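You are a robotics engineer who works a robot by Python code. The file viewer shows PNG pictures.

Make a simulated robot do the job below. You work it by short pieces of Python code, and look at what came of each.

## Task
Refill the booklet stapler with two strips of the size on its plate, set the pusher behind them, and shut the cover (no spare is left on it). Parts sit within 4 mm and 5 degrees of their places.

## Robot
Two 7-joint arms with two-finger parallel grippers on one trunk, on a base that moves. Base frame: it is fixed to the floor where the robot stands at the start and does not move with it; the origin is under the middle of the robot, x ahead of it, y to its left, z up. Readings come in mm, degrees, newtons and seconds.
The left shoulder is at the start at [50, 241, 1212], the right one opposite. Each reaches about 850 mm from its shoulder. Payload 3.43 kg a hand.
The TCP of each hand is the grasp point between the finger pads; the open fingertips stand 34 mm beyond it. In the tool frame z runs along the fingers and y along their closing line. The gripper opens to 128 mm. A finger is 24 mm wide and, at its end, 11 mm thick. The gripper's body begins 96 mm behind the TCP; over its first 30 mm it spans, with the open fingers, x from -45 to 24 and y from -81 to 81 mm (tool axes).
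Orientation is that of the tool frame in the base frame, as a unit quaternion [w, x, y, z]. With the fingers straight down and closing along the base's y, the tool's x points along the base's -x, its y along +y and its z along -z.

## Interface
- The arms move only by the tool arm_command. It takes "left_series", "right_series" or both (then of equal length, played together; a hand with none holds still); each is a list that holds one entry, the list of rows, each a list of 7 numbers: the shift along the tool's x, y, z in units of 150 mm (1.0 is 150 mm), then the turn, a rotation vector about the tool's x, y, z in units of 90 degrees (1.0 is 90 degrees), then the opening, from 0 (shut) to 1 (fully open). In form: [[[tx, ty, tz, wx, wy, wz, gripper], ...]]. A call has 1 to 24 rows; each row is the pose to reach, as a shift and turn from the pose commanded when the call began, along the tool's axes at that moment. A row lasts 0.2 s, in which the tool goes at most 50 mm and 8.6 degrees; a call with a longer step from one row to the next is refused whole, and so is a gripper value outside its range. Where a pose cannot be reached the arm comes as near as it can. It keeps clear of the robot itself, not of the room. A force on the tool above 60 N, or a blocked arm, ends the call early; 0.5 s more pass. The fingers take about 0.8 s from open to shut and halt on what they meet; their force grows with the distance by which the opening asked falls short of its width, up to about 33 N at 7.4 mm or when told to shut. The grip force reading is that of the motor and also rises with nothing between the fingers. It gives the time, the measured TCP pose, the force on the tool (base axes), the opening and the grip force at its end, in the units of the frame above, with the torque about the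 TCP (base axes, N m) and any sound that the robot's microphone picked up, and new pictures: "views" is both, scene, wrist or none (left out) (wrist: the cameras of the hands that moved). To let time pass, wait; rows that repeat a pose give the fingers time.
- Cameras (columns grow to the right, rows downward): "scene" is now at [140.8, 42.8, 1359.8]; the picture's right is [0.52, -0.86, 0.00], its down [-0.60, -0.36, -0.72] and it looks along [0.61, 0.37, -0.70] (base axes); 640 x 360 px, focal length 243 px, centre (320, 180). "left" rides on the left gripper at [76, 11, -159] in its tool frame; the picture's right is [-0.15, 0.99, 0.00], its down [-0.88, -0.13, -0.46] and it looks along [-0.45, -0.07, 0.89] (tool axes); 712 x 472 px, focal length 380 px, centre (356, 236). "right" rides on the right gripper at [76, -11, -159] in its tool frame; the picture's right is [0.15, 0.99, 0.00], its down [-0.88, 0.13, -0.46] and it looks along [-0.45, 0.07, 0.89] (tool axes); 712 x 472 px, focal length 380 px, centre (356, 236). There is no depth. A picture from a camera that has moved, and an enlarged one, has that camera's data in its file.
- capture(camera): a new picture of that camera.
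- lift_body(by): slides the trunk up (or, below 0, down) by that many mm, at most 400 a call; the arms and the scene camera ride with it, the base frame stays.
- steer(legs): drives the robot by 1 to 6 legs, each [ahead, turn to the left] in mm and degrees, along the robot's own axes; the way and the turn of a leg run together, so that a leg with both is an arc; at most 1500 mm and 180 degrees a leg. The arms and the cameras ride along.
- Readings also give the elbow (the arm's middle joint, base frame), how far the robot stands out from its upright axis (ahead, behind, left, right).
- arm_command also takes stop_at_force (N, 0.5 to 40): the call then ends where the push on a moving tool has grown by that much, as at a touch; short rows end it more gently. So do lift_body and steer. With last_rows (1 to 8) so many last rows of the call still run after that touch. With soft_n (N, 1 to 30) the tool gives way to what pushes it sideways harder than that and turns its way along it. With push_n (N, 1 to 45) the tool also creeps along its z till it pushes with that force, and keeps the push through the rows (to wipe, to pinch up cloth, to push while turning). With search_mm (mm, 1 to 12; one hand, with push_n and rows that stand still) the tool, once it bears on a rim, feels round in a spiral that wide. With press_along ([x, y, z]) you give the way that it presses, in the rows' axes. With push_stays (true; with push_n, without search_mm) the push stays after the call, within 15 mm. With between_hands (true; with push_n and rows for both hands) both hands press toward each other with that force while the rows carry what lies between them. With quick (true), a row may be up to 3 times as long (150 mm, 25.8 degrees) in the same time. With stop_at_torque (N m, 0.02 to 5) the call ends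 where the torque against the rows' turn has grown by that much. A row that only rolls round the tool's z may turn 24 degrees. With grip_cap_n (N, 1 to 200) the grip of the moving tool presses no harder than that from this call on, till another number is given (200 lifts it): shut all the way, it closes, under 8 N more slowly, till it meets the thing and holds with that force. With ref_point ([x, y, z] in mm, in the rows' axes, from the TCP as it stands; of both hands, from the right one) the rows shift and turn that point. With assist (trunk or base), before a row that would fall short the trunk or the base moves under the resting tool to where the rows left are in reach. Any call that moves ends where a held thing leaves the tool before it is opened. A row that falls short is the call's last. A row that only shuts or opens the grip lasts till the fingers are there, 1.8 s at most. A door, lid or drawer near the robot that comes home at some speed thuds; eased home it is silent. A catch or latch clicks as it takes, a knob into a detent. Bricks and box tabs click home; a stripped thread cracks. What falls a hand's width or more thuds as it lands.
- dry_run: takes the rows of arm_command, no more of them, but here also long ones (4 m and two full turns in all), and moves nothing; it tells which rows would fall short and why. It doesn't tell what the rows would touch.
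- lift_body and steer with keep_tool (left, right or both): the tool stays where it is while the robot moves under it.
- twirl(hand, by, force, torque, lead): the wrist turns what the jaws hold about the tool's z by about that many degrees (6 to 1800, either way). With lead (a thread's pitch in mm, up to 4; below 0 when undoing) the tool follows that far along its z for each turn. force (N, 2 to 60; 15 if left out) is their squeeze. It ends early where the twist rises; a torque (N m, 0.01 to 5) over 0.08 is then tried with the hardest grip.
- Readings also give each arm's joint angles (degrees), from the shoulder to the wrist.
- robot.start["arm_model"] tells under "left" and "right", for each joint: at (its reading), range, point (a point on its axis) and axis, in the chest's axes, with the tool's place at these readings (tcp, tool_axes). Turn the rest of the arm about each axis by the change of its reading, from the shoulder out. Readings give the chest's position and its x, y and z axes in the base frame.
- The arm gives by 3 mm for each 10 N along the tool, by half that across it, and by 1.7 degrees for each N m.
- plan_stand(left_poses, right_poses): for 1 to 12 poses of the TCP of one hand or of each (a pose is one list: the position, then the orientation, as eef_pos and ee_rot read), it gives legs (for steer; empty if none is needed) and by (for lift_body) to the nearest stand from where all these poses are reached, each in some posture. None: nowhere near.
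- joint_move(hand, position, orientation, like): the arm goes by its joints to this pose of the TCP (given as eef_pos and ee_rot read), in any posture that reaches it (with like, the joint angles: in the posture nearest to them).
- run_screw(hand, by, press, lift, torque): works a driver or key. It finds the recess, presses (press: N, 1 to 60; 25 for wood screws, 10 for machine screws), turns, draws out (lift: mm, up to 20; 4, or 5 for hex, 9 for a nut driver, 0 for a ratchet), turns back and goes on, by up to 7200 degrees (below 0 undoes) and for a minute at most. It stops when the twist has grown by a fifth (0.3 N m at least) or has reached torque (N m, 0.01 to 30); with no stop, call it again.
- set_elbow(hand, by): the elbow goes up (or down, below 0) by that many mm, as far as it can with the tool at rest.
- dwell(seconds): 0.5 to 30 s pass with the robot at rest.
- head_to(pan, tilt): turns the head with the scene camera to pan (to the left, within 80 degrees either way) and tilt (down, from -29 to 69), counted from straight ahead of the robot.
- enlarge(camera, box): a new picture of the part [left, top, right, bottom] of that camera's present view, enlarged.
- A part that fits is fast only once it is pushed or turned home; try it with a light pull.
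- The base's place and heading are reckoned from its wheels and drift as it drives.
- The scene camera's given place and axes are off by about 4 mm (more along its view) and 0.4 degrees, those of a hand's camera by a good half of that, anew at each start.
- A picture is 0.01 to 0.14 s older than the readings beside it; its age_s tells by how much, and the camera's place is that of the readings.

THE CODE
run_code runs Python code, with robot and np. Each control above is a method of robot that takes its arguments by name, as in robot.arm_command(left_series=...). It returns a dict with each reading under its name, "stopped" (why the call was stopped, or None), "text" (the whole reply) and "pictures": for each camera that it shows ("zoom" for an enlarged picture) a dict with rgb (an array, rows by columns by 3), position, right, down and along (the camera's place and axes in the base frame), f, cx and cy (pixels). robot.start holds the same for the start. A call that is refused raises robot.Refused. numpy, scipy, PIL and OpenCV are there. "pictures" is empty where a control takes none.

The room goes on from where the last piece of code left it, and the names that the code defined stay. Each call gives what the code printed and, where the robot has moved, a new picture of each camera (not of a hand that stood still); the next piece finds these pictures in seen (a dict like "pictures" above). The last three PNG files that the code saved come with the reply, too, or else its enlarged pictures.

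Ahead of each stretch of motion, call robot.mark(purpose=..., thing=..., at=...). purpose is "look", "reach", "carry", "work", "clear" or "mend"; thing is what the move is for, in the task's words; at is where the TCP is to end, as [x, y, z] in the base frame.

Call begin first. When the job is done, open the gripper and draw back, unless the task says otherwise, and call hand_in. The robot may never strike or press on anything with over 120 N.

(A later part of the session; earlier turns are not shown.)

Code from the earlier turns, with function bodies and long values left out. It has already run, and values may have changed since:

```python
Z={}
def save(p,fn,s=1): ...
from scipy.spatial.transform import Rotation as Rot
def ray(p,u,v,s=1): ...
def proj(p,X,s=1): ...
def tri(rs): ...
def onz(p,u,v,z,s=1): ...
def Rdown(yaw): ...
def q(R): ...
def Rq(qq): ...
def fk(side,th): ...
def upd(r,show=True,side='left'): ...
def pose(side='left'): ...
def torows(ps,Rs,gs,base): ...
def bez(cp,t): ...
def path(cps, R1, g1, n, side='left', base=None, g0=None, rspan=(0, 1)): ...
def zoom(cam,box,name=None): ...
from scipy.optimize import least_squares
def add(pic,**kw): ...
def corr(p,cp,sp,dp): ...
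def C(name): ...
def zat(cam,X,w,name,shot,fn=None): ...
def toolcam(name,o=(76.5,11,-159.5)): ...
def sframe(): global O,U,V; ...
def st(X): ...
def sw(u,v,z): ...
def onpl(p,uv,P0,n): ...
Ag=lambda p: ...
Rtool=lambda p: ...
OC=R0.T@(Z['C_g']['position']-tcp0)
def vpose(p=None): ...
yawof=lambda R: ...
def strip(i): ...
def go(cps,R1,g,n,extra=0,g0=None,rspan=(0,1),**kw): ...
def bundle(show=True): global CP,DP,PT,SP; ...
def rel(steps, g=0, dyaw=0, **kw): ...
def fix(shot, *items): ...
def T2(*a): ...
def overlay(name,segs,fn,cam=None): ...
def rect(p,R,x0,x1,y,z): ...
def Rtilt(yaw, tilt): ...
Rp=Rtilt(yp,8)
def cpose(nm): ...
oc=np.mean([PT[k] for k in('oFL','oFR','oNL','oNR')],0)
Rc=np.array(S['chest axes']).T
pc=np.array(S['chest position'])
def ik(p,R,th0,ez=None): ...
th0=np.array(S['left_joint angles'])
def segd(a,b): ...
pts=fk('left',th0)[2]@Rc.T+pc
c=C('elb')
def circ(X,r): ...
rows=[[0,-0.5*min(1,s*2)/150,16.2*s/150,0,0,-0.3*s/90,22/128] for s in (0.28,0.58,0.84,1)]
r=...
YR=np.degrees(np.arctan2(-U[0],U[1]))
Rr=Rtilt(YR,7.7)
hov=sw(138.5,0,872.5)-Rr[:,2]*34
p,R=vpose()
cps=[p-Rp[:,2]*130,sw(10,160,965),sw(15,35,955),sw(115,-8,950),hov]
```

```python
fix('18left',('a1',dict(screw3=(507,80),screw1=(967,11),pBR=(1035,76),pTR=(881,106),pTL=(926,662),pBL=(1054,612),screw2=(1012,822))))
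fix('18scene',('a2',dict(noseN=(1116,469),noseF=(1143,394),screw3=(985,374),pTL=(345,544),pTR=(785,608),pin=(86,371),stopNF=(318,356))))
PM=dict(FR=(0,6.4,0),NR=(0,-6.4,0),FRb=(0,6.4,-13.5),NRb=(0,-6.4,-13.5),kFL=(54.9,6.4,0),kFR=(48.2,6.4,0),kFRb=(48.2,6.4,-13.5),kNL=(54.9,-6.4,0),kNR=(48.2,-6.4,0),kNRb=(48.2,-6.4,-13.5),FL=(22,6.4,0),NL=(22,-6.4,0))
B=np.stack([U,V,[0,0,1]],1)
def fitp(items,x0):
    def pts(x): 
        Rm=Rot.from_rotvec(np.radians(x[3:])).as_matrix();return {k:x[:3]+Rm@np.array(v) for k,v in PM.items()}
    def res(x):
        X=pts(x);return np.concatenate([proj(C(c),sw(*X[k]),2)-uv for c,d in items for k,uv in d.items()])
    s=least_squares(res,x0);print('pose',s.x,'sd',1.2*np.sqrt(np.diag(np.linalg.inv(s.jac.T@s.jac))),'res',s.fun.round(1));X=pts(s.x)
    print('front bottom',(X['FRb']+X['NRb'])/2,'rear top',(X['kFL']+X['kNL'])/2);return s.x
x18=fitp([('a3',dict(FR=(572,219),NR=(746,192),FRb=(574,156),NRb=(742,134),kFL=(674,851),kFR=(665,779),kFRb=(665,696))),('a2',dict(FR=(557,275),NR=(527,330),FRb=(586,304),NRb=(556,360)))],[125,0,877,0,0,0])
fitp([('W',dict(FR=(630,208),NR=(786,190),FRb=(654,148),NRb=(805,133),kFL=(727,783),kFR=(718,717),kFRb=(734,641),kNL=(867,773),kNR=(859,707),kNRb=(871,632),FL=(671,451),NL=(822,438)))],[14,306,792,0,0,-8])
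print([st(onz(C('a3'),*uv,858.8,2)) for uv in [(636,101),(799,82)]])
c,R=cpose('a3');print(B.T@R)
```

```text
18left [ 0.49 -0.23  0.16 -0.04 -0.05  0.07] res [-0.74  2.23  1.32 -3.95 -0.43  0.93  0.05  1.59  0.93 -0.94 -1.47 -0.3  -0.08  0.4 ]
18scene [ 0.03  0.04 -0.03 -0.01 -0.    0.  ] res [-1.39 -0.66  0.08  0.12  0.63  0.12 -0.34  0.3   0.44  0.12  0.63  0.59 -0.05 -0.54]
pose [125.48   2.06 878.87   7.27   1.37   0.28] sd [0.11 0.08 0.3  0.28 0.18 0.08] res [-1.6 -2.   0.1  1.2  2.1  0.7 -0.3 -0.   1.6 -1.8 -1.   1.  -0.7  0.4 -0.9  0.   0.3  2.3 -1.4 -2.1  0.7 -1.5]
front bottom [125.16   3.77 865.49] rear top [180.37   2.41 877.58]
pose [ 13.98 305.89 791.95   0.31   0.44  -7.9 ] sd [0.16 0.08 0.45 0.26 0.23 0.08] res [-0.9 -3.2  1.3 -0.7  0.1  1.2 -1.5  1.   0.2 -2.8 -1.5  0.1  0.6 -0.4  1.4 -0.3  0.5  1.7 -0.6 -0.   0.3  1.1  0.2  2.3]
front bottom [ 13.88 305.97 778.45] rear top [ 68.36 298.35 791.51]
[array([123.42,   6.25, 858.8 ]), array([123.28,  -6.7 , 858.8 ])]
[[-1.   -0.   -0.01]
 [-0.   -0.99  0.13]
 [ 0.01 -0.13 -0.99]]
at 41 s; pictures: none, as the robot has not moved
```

```python
def corr_rows(nm,x,xt,ss,g=0):
    c,R=cpose(nm);p=Z[nm]['position']+SP[Z[nm]['shot']][:3]-R@OC
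    Rw=B@(Rot.from_rotvec(np.radians(xt[3:]))*Rot.from_rotvec(np.radians(x[3:])).inv()).as_matrix()@B.T
    a=sw(*x[:3]);b=sw(*xt[:3]);rv=Rot.from_matrix(Rw).as_rotvec();ps=[];Rs=[]
    for s in ss:
        Ri=Rot.from_rotvec(rv*s).as_matrix();ps.append(a+(b-a)*np.array([s,s,s*s])+Ri@(p-a));Rs.append(Ri@R)
    print('tool end',st(ps[-1]),np.round(B.T@Rs[-1],4).tolist())
    return torows(ps,Rs,[g]*len(ss),(p,R))
x=x18.copy();x[4]-=0.4
rows=corr_rows('a3',x,np.array([124.2,0,875.5,0,0,0]),[.12,.35,.62,.86,1])
r=upd(robot.arm_command(left_series=[rows]))
def look3(sh):
    zat('left',sw(125,0,862),420,'a1',sh,'a.png');zat('scene',sw(110,0,860),120,'a2',sh,'b.png');zat('left',sw(152,0,862),200,'a3',sh,'c.png')
look3('19')
```

```text
tool end [138.35  -0.75 903.3 ] [[-0.9999, -0.0039, 0.0102], [0.0039, -1.0, 0.0074], [-0.0102, -0.0074, -0.9999]]
t 42.4 stopped None pos [470.9 352.2 902.1] yaw 6.90 z [0.0091, 0.0133, -0.9999] F [0.2, 0.4, -0.7] T [0.01, -0.01, 0.0] w 12.4 gf 10.2
   J [21.1, 116.6, -55.6, 132.6, 87.3, -50.4, 138.8] elbow [279.6, 484.7, 1327.9] chest [125.3, -16.8, 1210.9]
    left joints allow a turn about the tool's z of [310.0, -30.0]
at 42 s; pictures: scene, left, a.png, b.png, c.png
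```

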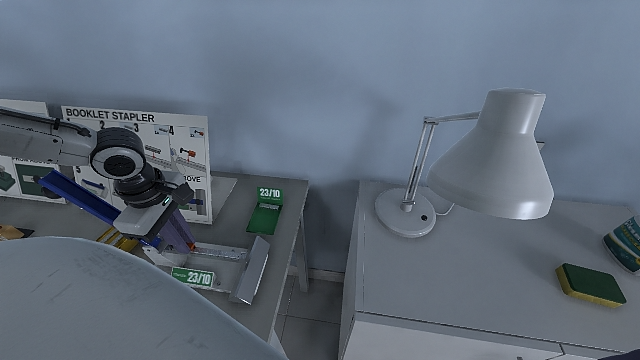

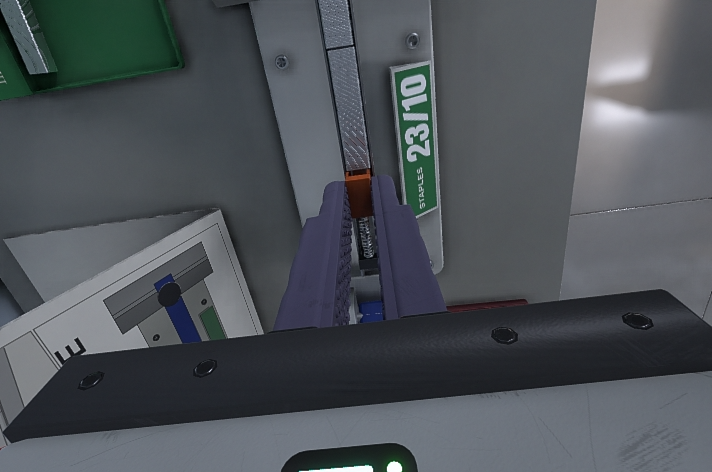

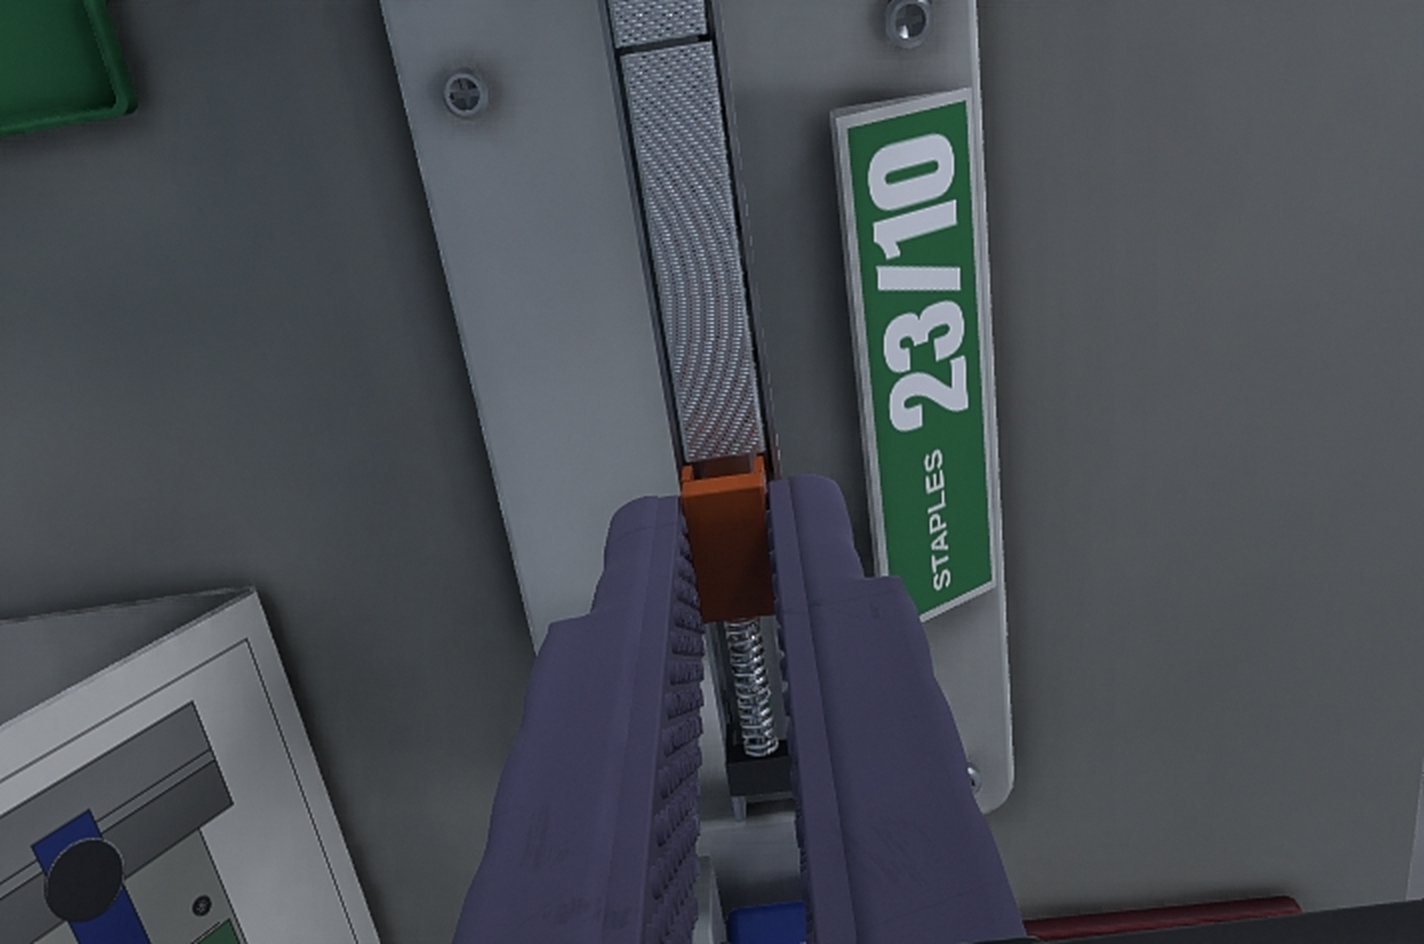

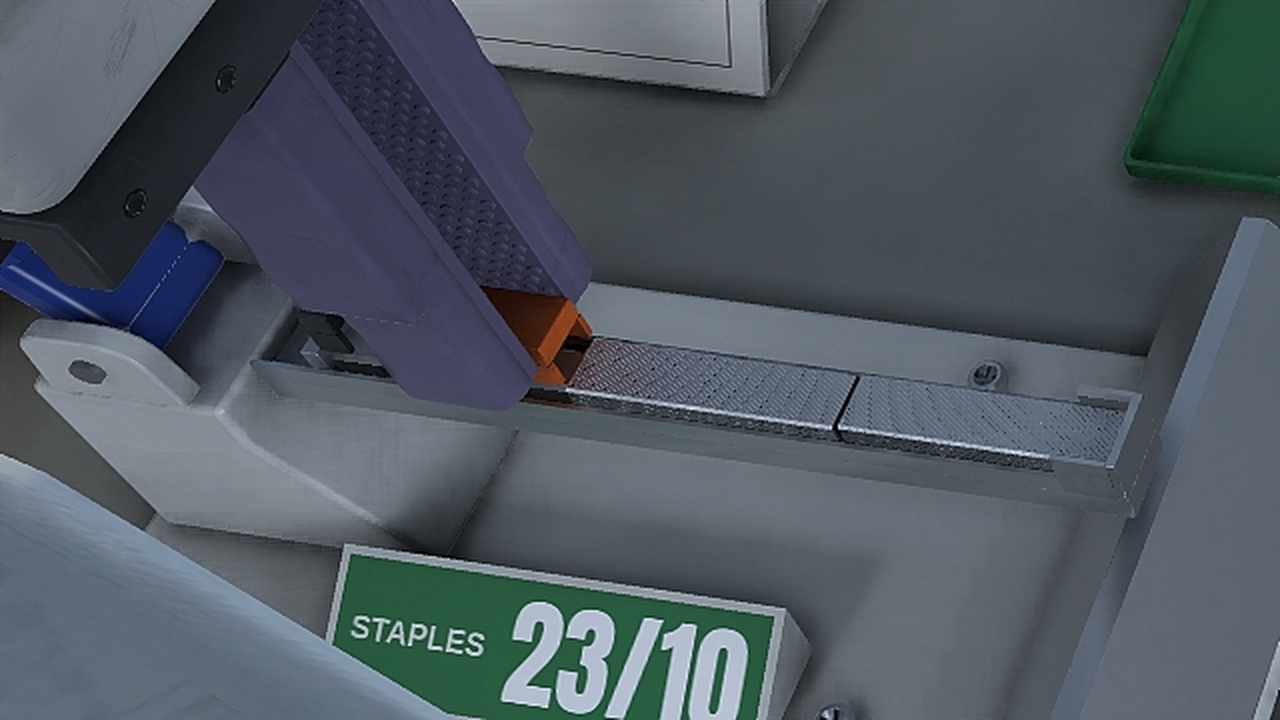

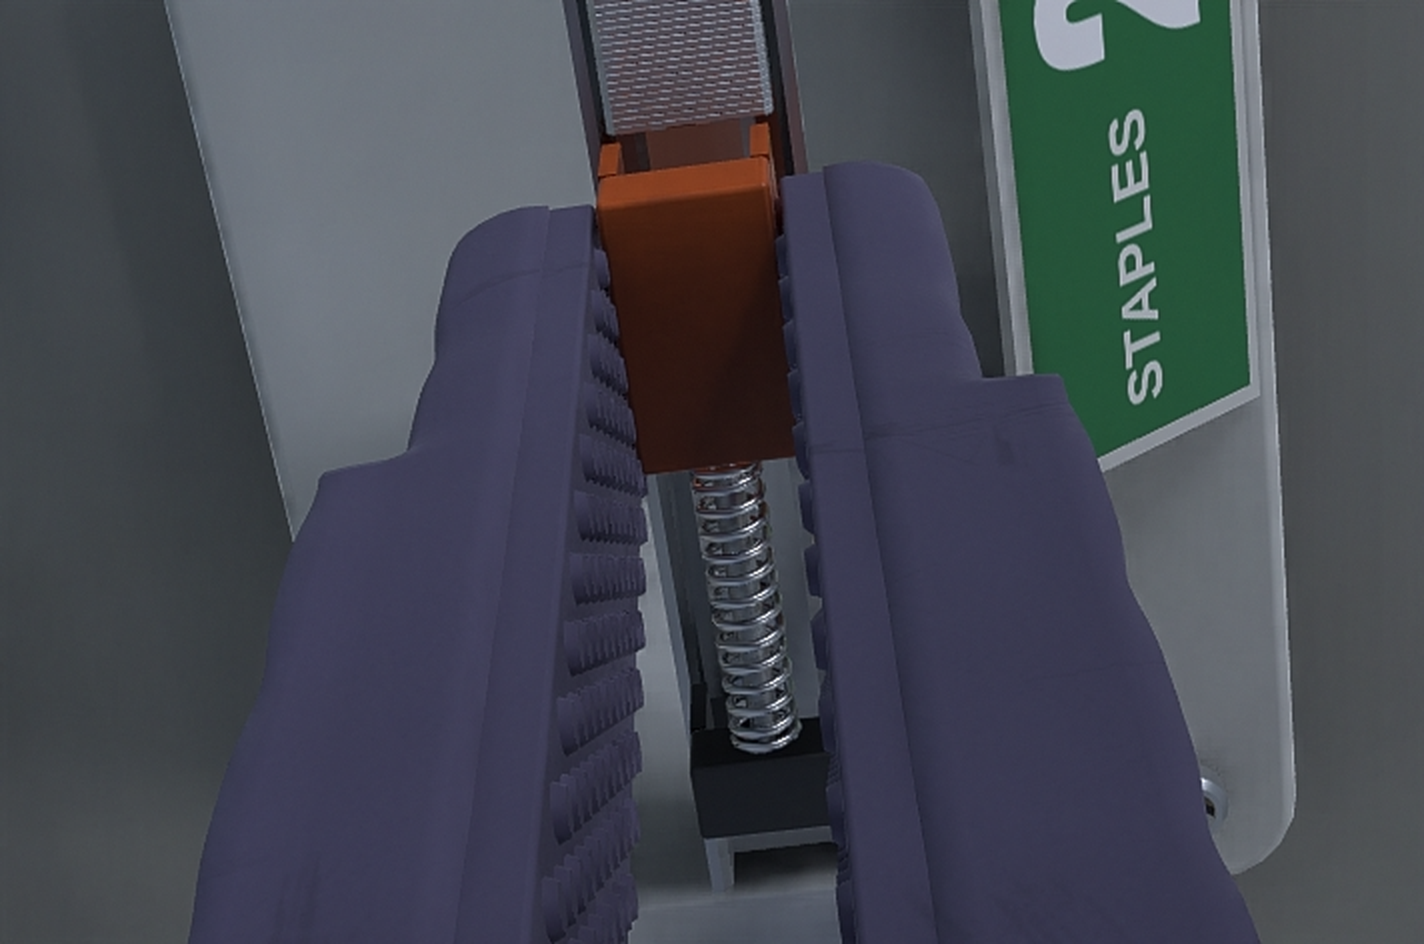

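```python
PT['rF']=sw(123.45,6.35,858.8);PT['rN']=sw(123.4,-6.65,858.8)
fix('19left',('a1',dict(screw3=(464,95),screw1=(909,23),pBR=(971,89),pTR=(836,119),pBL=(997,587))),('a3',dict(rF=(606,136),rN=(774,112))))
fix('19scene',('a2',dict(noseN=(1116,469),noseF=(1143,394),screw3=(985,374),pTL=(345,544),pTR=(785,608),pin=(86,371),stopNF=(318,356))))
x19=fitp([('a3',dict(FR=(598,209),NR=(773,182),FRb=(601,145),NRb=(769,123),kFL=(701,840),kFR=(692,767),kFRb=(692,686))),('a2',dict(FR=(568,298),NR=(535,352),FRb=(594,334),NRb=(564,384),kNRb=(354,353)))],[125,0,877,0,0,0])
p=zat('scene',sw(150,0,862),45,'a4','19')
im=(255*(p['rgb']/255.)**0.55).astype(np.uint8);save(im,'a.png',2)
print([st(onz(C('a3'),*uv,854.7,2)) for uv in [(644,478),(668,630),(712,890),(561,0),(786,0)]])
```

```text
19left [-0.32 -0.03 -0.16 -0.06 -0.1   0.12] res [-1.02  1.07 -0.08 -0.82 -0.93 -0.81  0.12  0.07 -0.84 -0.94  1.3   0.3   0.21  0.38]
19scene [ 0.01  0.05 -0.02 -0.01 -0.    0.  ] res [-1.34 -0.66  0.13  0.12  0.68  0.1  -0.38  0.3   0.45  0.13  0.53  0.59 -0.11 -0.55]
pose [123.66   0.18 874.19   0.55   0.25   0.26] sd [0.1  0.06 0.26 0.28 0.17 0.08] res [ 0.1 -2.4  0.3  0.6  1.9  1.7 -1.   0.8  1.5 -2.4 -0.9  1.4 -1.4 -0.7  1.1 -0.5  2.6 -0.4 -1.4 -3.6 -2.1  0.1 -1.6  1.3]
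front bottom [123.6    0.31 860.69] rear top [178.56   0.42 873.95]
[array([154.64,   8.43, 854.7 ]), array([169.33,   8.59, 854.7 ]), array([196.61,   8.61, 854.7 ]), array([113.44,   8.57, 854.7 ]), array([115.94,  -8.61, 854.7 ])]
at 42 s; pictures: a.png
```

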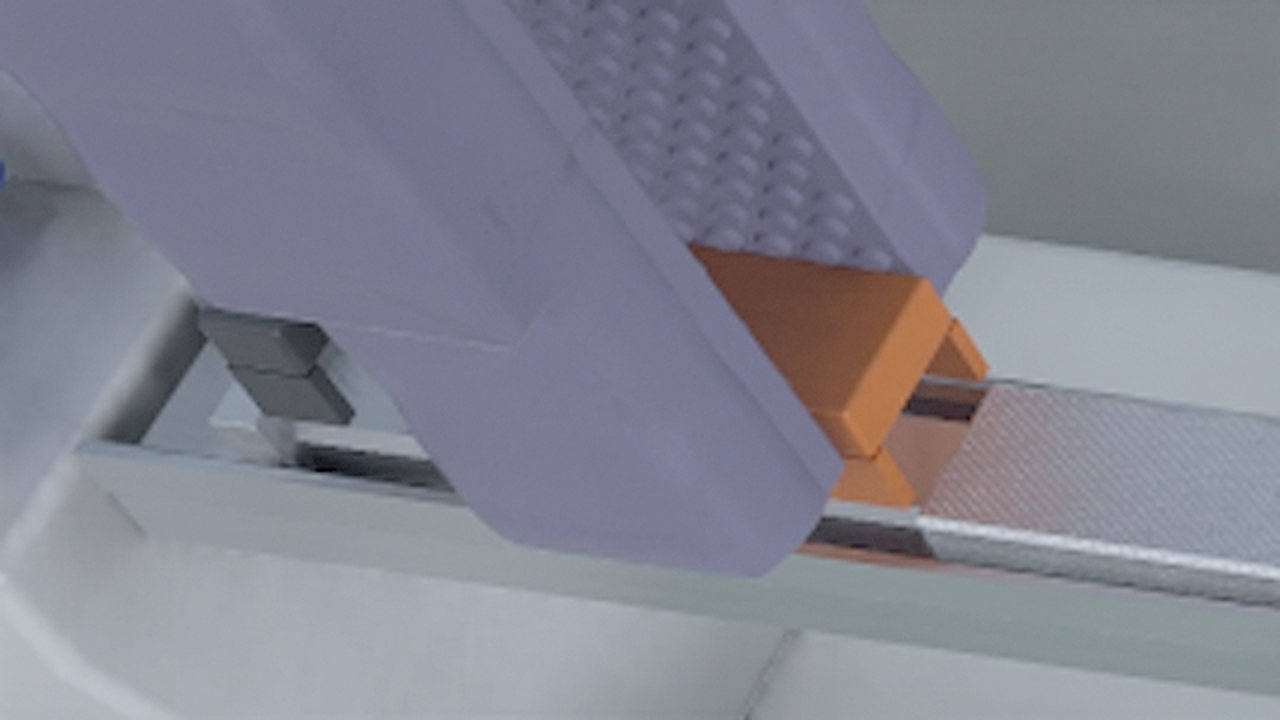

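```python
c=C('a4')
print([st(onpl(c,uv,sw(0,v,0),V)) for uv,v in [((269,415),-6.0),((258,426),-6.6),((917,506),-6.1),((918,521),-6.6)]])
rel([(0.5,-.3,-0.5),(0.5,-.35,-1.8),(0.5,-.35,-3.3),(0.5,-.35,-4.8),(0.45,-.35,-6.3),(0.4,-.35,-7.8),(0.3,-.35,-9.2),(0.2,-.35,-10.4),(0.2,-.35,-11.3)],stop_at_force=4)
look3('20')
```

```text
[array([178.38,  -6.  , 860.86]), array([179.39,  -6.6 , 859.94]), array([122.58,  -6.1 , 861.  ]), array([122.81,  -6.6 , 859.49])]
t 45.0 stopped stopped in row 9 (left hand): the force on the tool changed by as much as was asked; the commanded pose now lies on the row's line, as far along as the tool got pos [469.3 352.2 892.4] yaw 6.82 z [0.0159, 0.0179, -0.9997] F [0.2, 0.9, -0.6] T [0.01, -0.01, -0.03] w 12.3 gf 9.7
   J [20.3, 115.5, -56.5, 132.4, 84.7, -49.5, 140.2] elbow [286.2, 488.6, 1326.9] chest [125.3, -16.8, 1210.9]
    left joints allow a turn about the tool's z of [310.0, -30.0]
    stopped in row 9 (left hand) the force on the tool changed by as much as was asked; the commanded pose now lies on the row's line, as far along as the tool got
   st [137.92  -1.59 892.5 ] moved [  0.21  -1.19 -10.31] yaw 6.77
at 45 s; pictures: scene, left, a.png, b.png, c.png
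```

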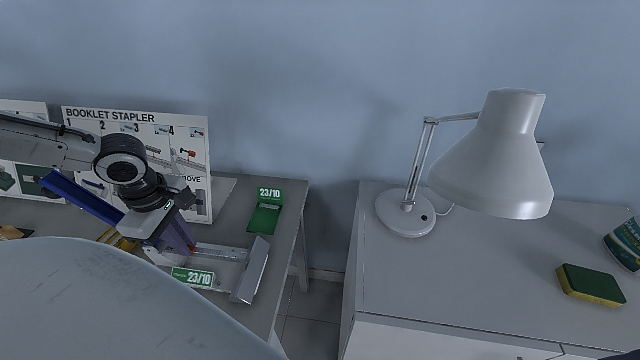

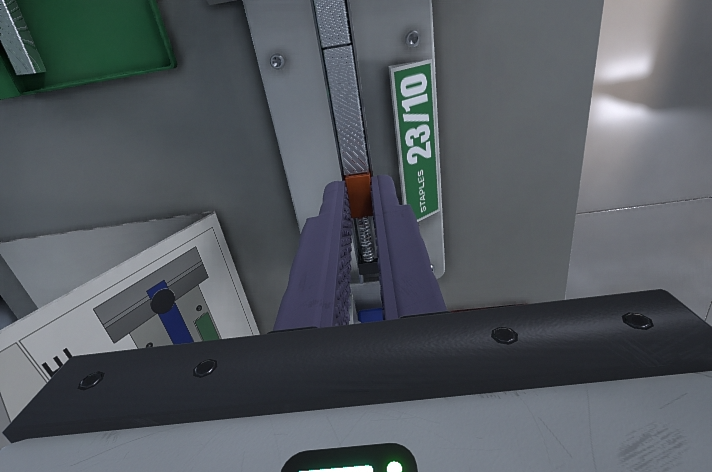

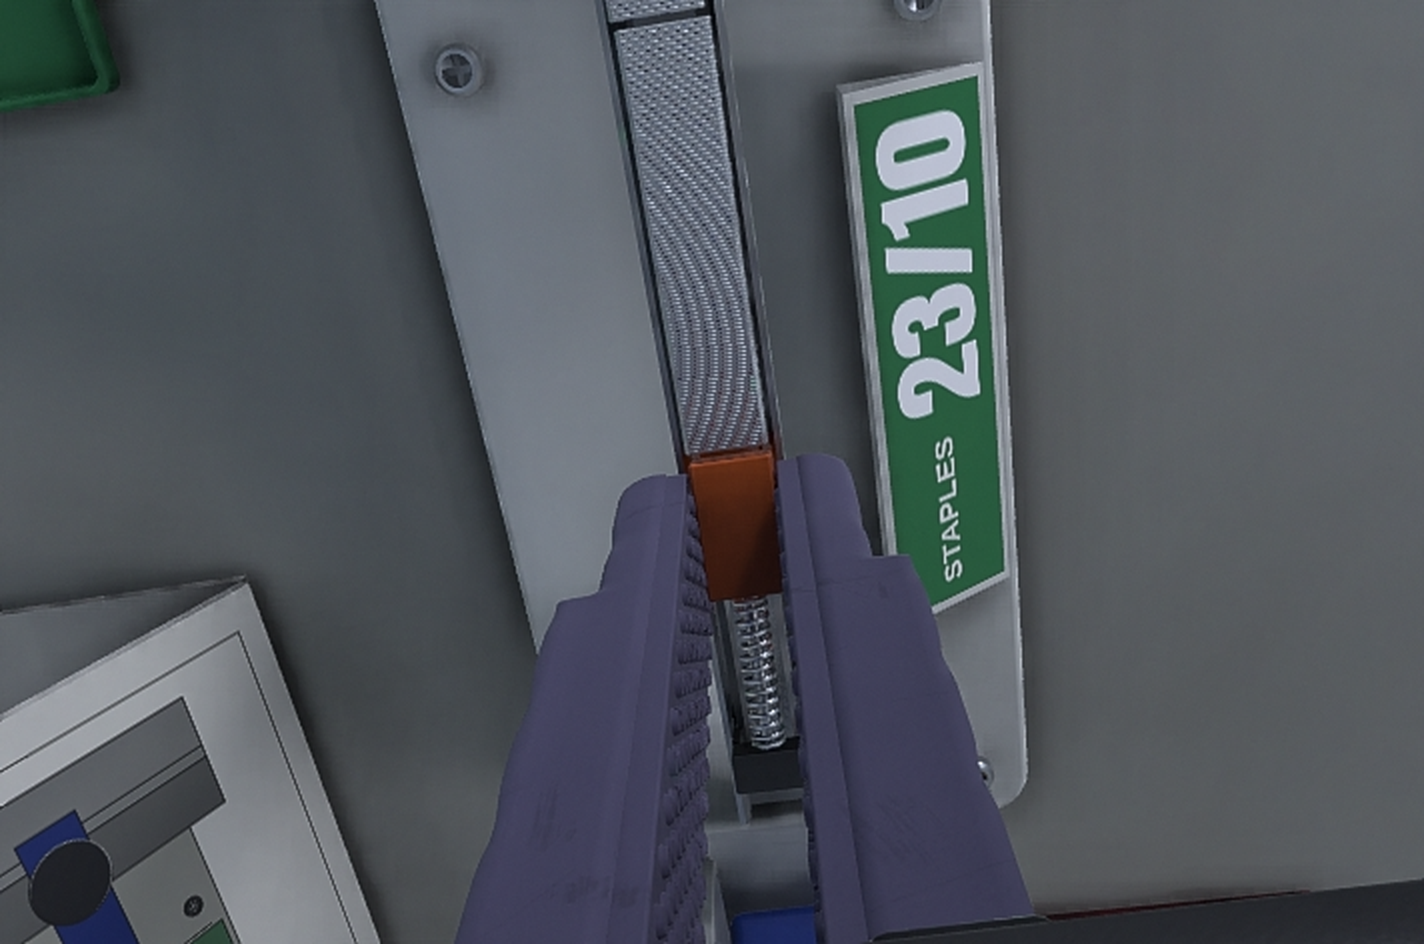

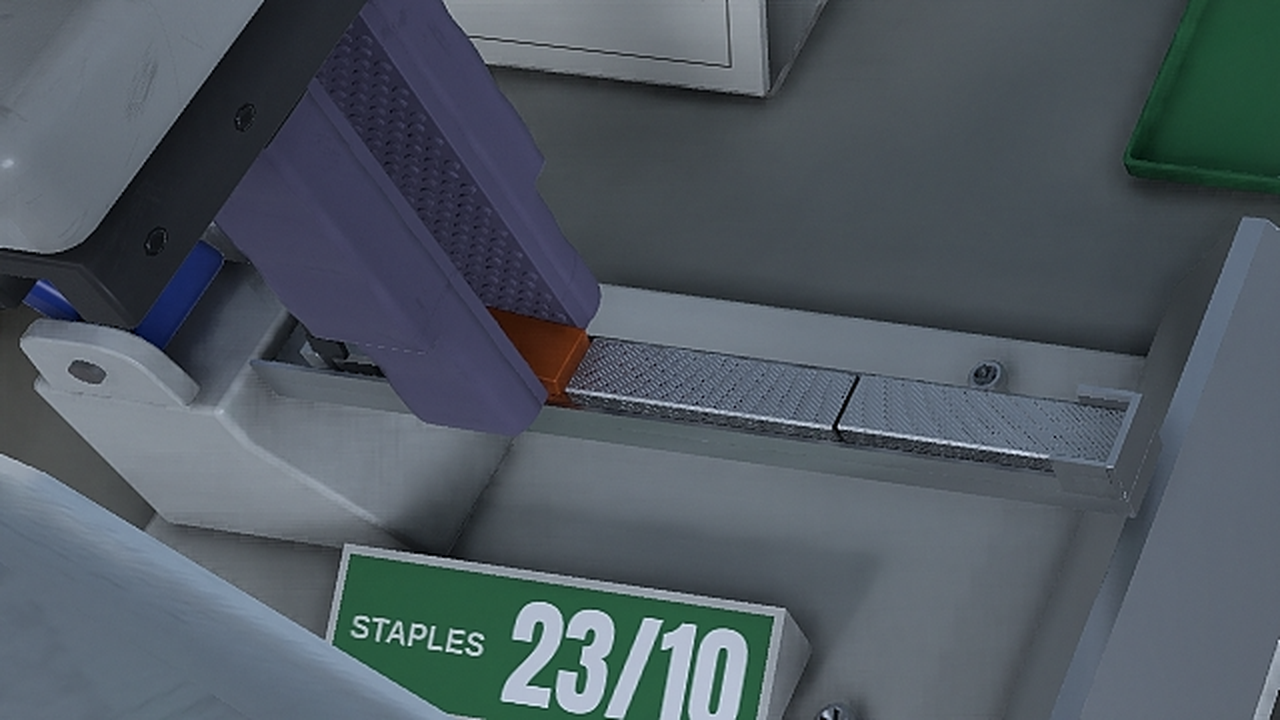

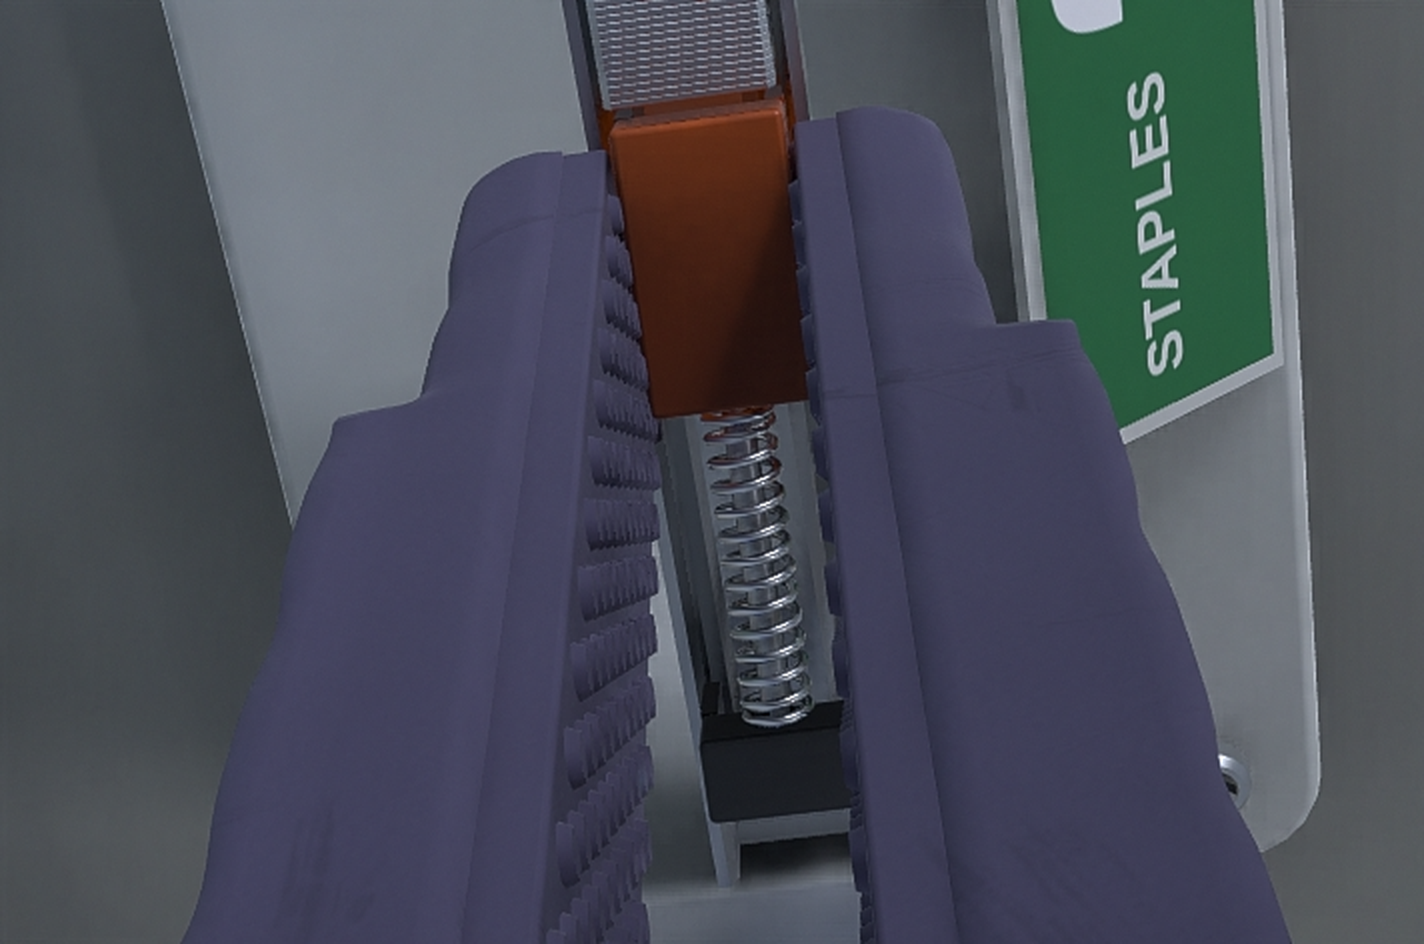

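```python
fix('20left',('a1',dict(screw3=(457,71),pBR=(983,62),pTR=(843,94),pBL=(1010,576))),('a3',dict(rF=(603,111),rN=(779,86))))
fix('20scene',('a2',dict(noseN=(1116,469),noseF=(1143,394),screw3=(985,374),pTL=(345,544),pTR=(785,608),pin=(86,371))))
x20=fitp([('a3',dict(FR=(609,138),NR=(785,110),kFL=(709,824),kFR=(700,743),FL=(655,419))),('a2',dict(FR=(584,330),NR=(552,383)))],[125,0,865,0,0,0])
p=zat('scene',sw(150,0,862),45,'a5','20')
im=(255*(p['rgb']/255.)**0.55).astype(np.uint8);save(im,'a.png',2)
p=zat('left',sw(172,0,865),119,'a6','20')
im=(255*(p['rgb']/255.)**0.55).astype(np.uint8);save(im,'b.png',2)
```

```text
20left [-0.08  0.49  0.32  0.03 -0.05  0.01] res [-1.41  0.14  0.01 -0.25  0.41  0.54 -0.49  0.29  1.12 -0.14 -0.35 -0.11]
20scene [ 0.02  0.05 -0.03 -0.01 -0.    0.01] res [-1.38 -0.72  0.1   0.05  0.65  0.03 -0.39  0.18  0.42  0.04  0.55  0.45]
pose [124.22  -0.54 862.21   0.53 -10.64   0.52] sd [0.17 0.07 0.43 2.24 0.46 0.25] res [ 2.  -3.4 -0.2  1.6  1.7 -1.9 -0.6  0.8 -2.1  4.1  1.5 -0.3  2.3  0.5]
front bottom [126.71  -0.41 848.94] rear top [178.17  -0.09 872.35]
at 45 s; pictures: a.png, b.png
```

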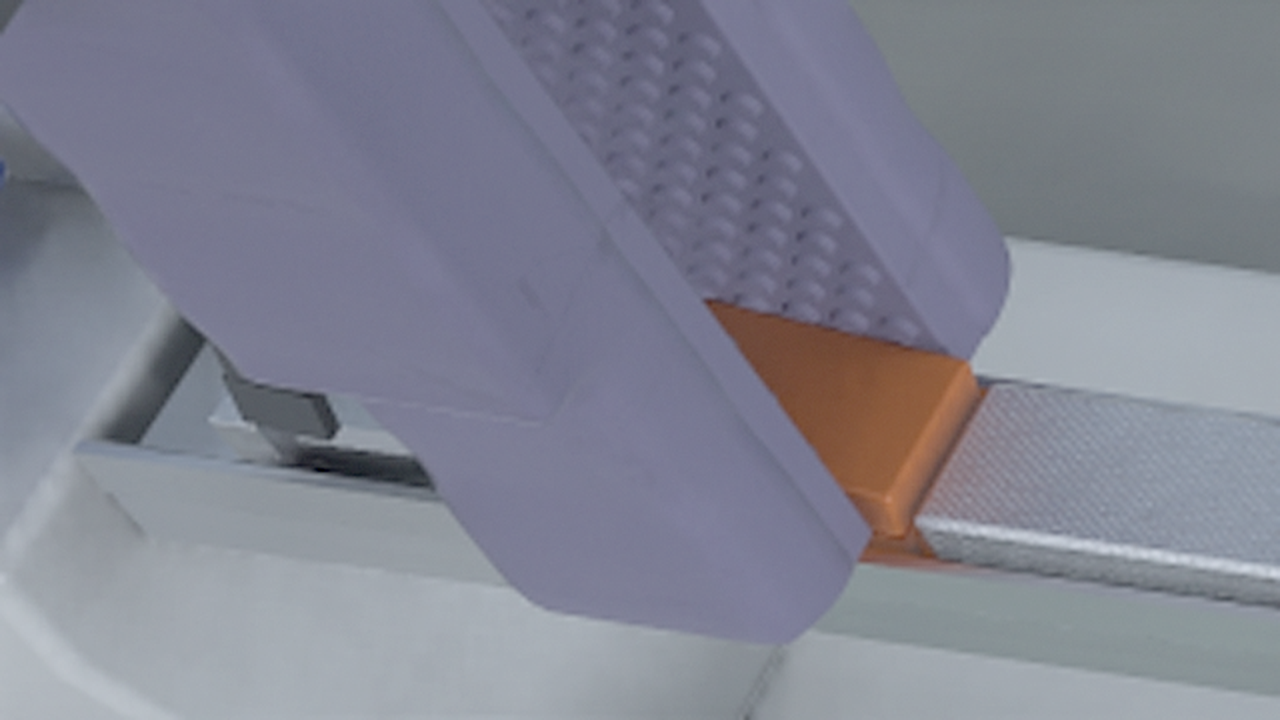

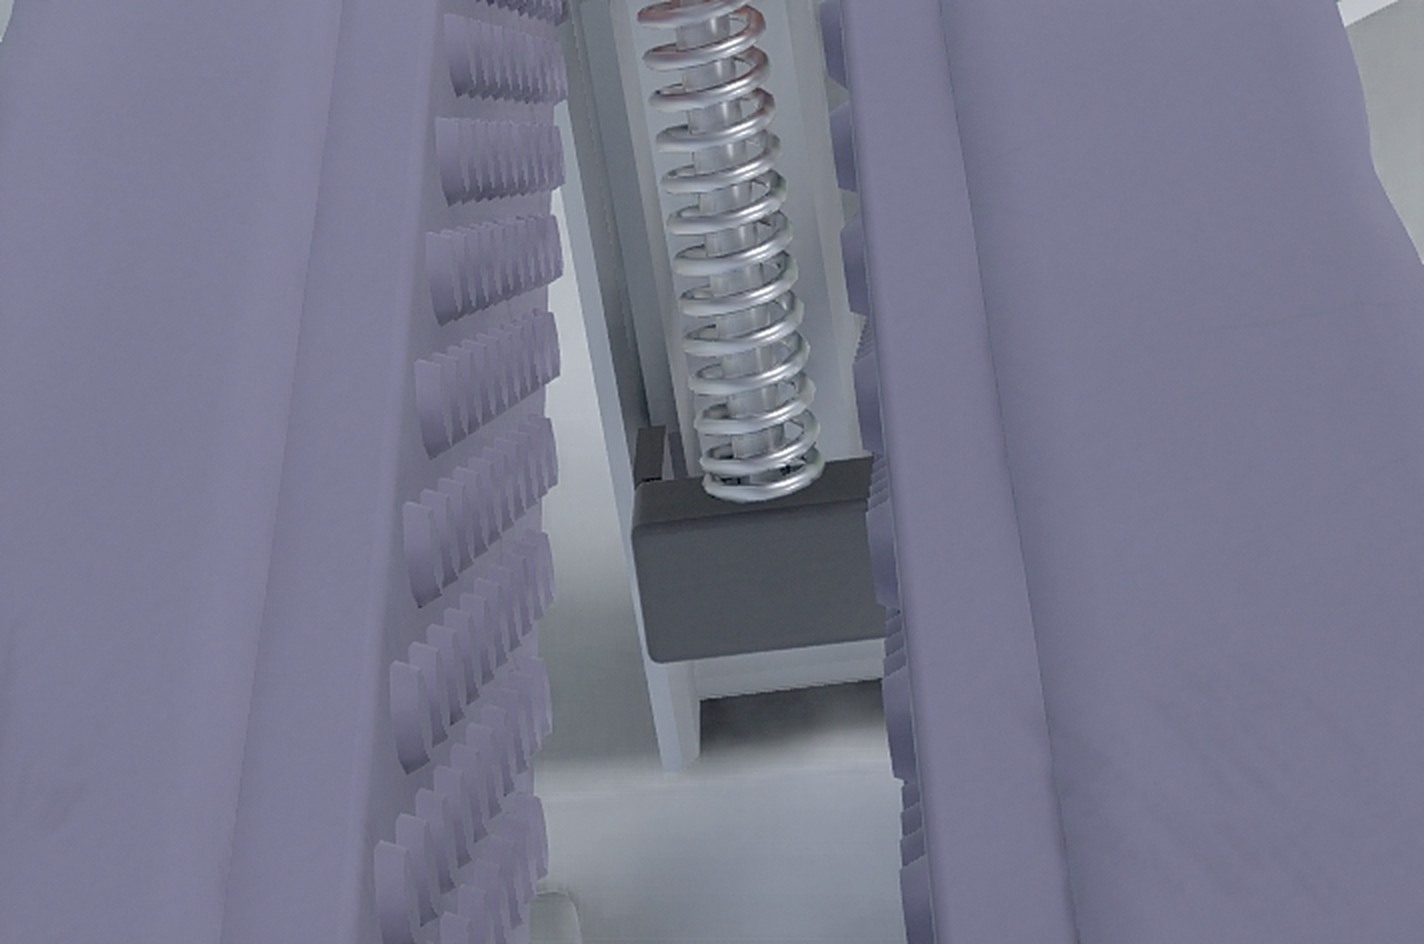

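```python
robot.mark(purpose='mend',thing='pusher',at=[float(x) for x in sw(141,-1,889)])
rel([(-0.9,.1,0.2),(-1.6,.2,0.3),(-2.2,.2,0.3)],stop_at_force=6)
def look4(sh):
    p=zat('scene',sw(118,0,862),75,'a5',sh);save((255*(p['rgb']/255.)**0.6).astype(np.uint8),'a.png',2)
    p=zat('scene',sw(150,0,862),45,'a7',sh);save((255*(p['rgb']/255.)**0.55).astype(np.uint8),'b.png',2)
    p=zat('left',sw(152,0,862),200,'a3',sh);save((255*(p['rgb']/255.)**0.7).astype(np.uint8),'c.png',2)
look4('21')
```

```text
t 45.8 stopped None pos [469.8 352.5 893.8] yaw 7.06 z [0.0074, 0.0175, -0.9998] F [-0.1, -0.6, 0.0] T [-0.01, -0.04, 0.01] w 12.3 gf 9.7
   J [20.3, 115.2, -56.2, 132.3, 85.0, -50.0, 140.6] elbow [286.8, 486.3, 1323.5] chest [125.3, -16.8, 1210.9]
    left joints allow a turn about the tool's z of [310.0, -30.0]
   st [136.05  -1.79 893.4 ] moved [-1.87 -0.19  0.89] yaw 7.07
at 46 s; pictures: scene, a.png, b.png, c.png
```

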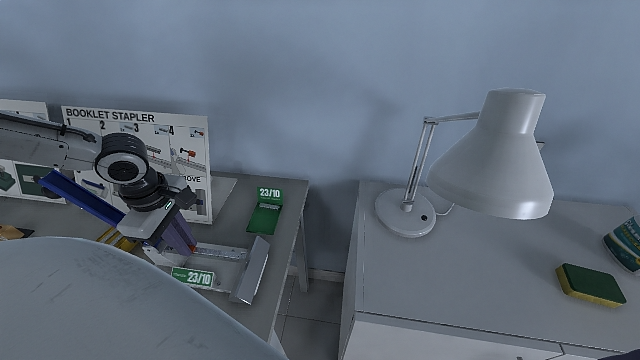

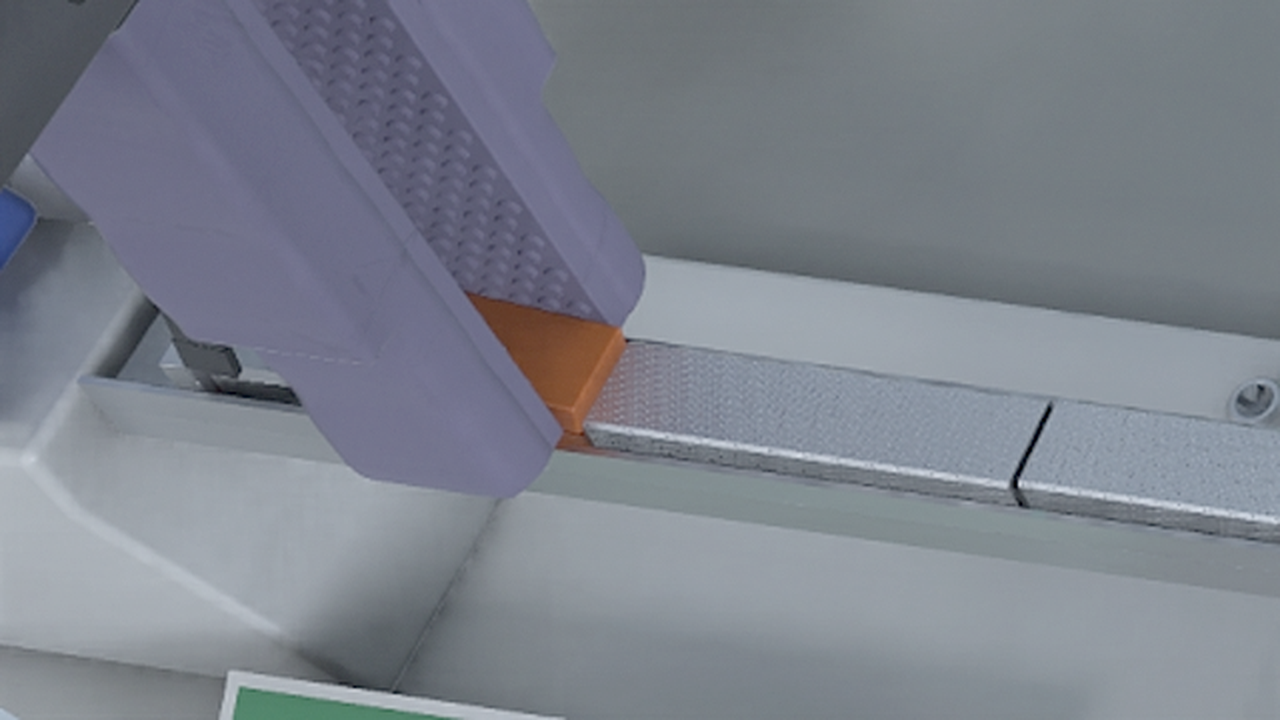

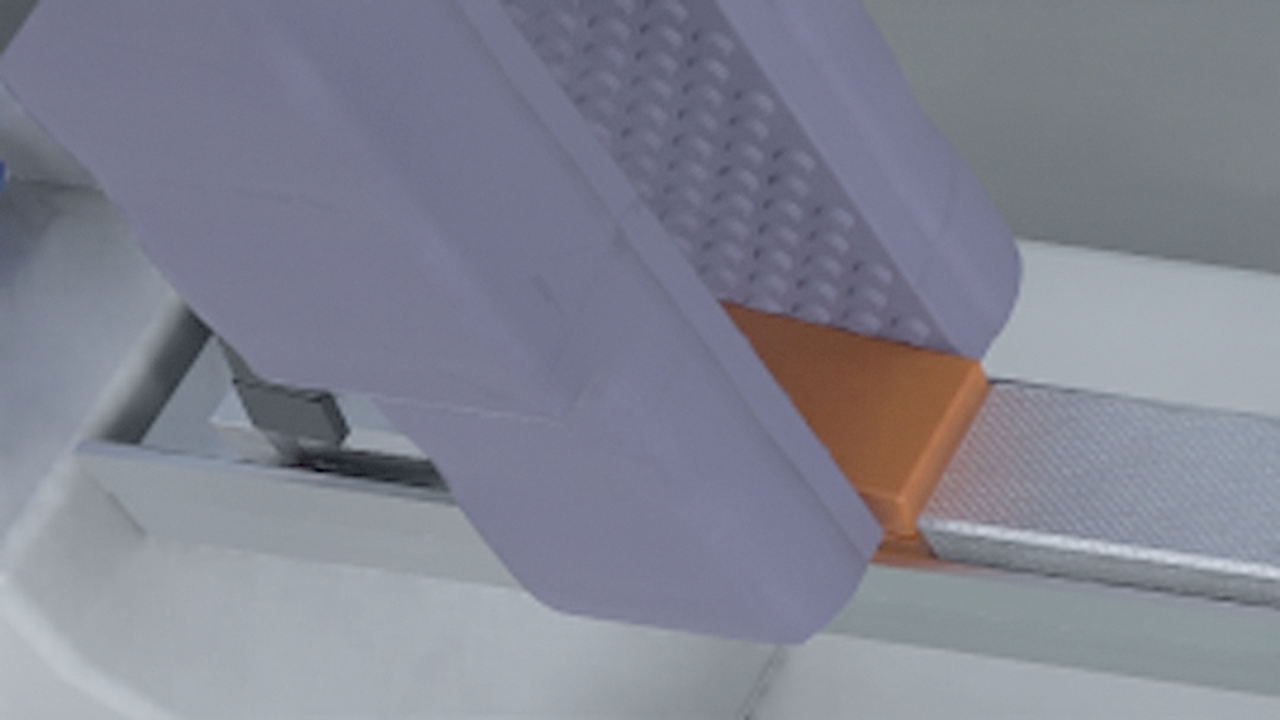

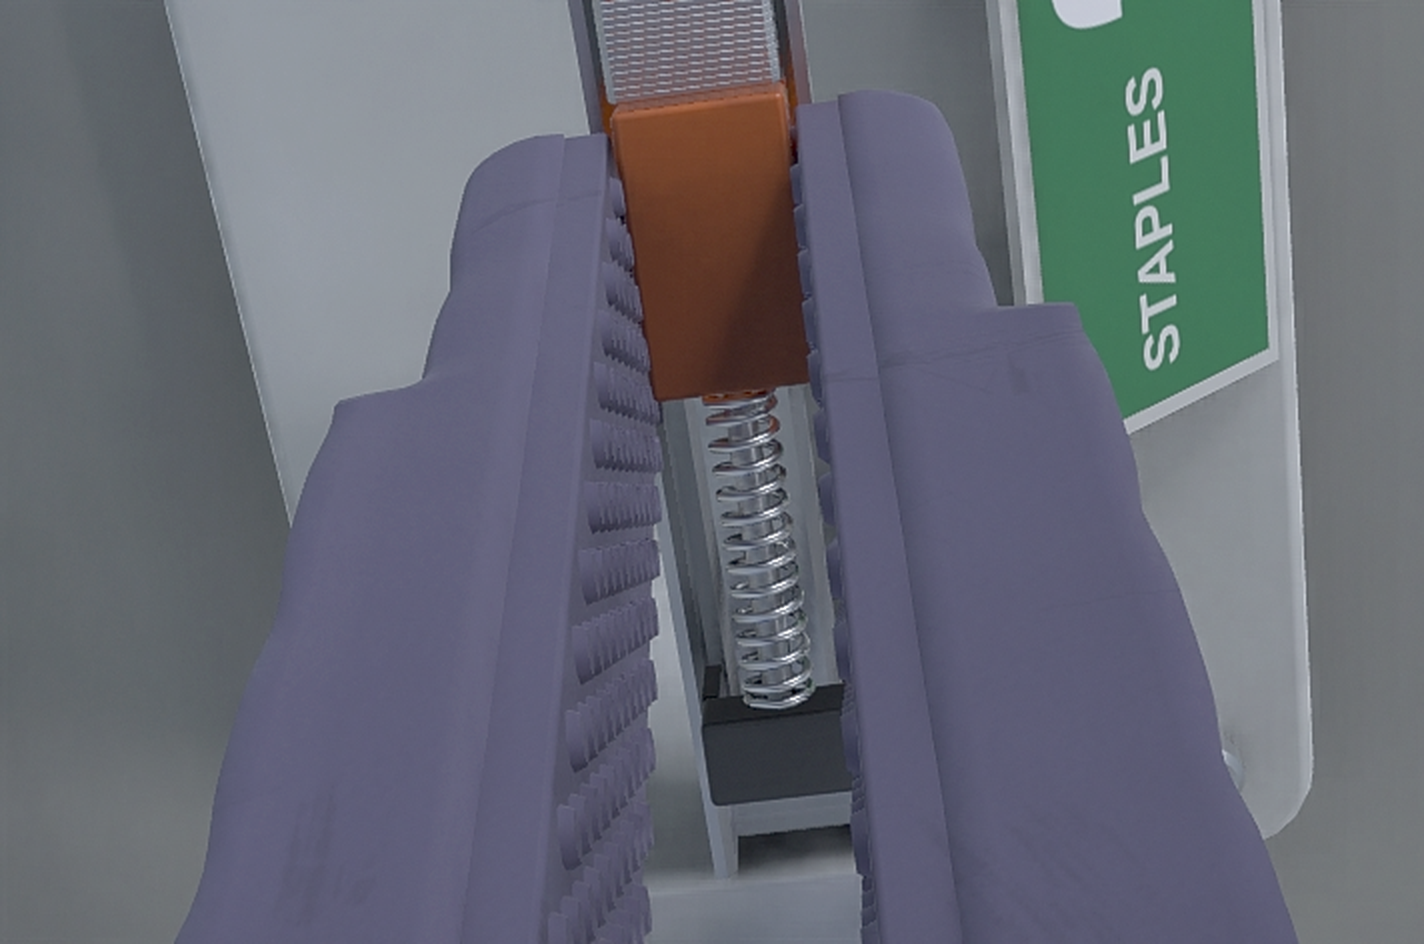

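```python
rel([(-0.7,.05,0),(-1.3,.1,0),(-1.7,.1,0)],stop_at_force=8)
look4('22')
```

```text
t 46.5 stopped None pos [471.8 350.4 893.4] yaw 7.06 z [0.0088, 0.019, -0.9998] F [-0.5, 1.5, 0.4] T [0.06, 0.03, 0.01] w 12.3 gf 10.3
   J [20.2, 114.9, -55.7, 132.3, 84.8, -50.4, 141.1] elbow [286.7, 488.9, 1323.6] chest [125.2, -16.7, 1210.9]
    left joints allow a turn about the tool's z of [310.0, -30.0]
   st [133.47  -1.01 892.96] moved [-2.59  0.78 -0.44] yaw 7.15
at 47 s; pictures: scene, a.png, b.png, c.png
```

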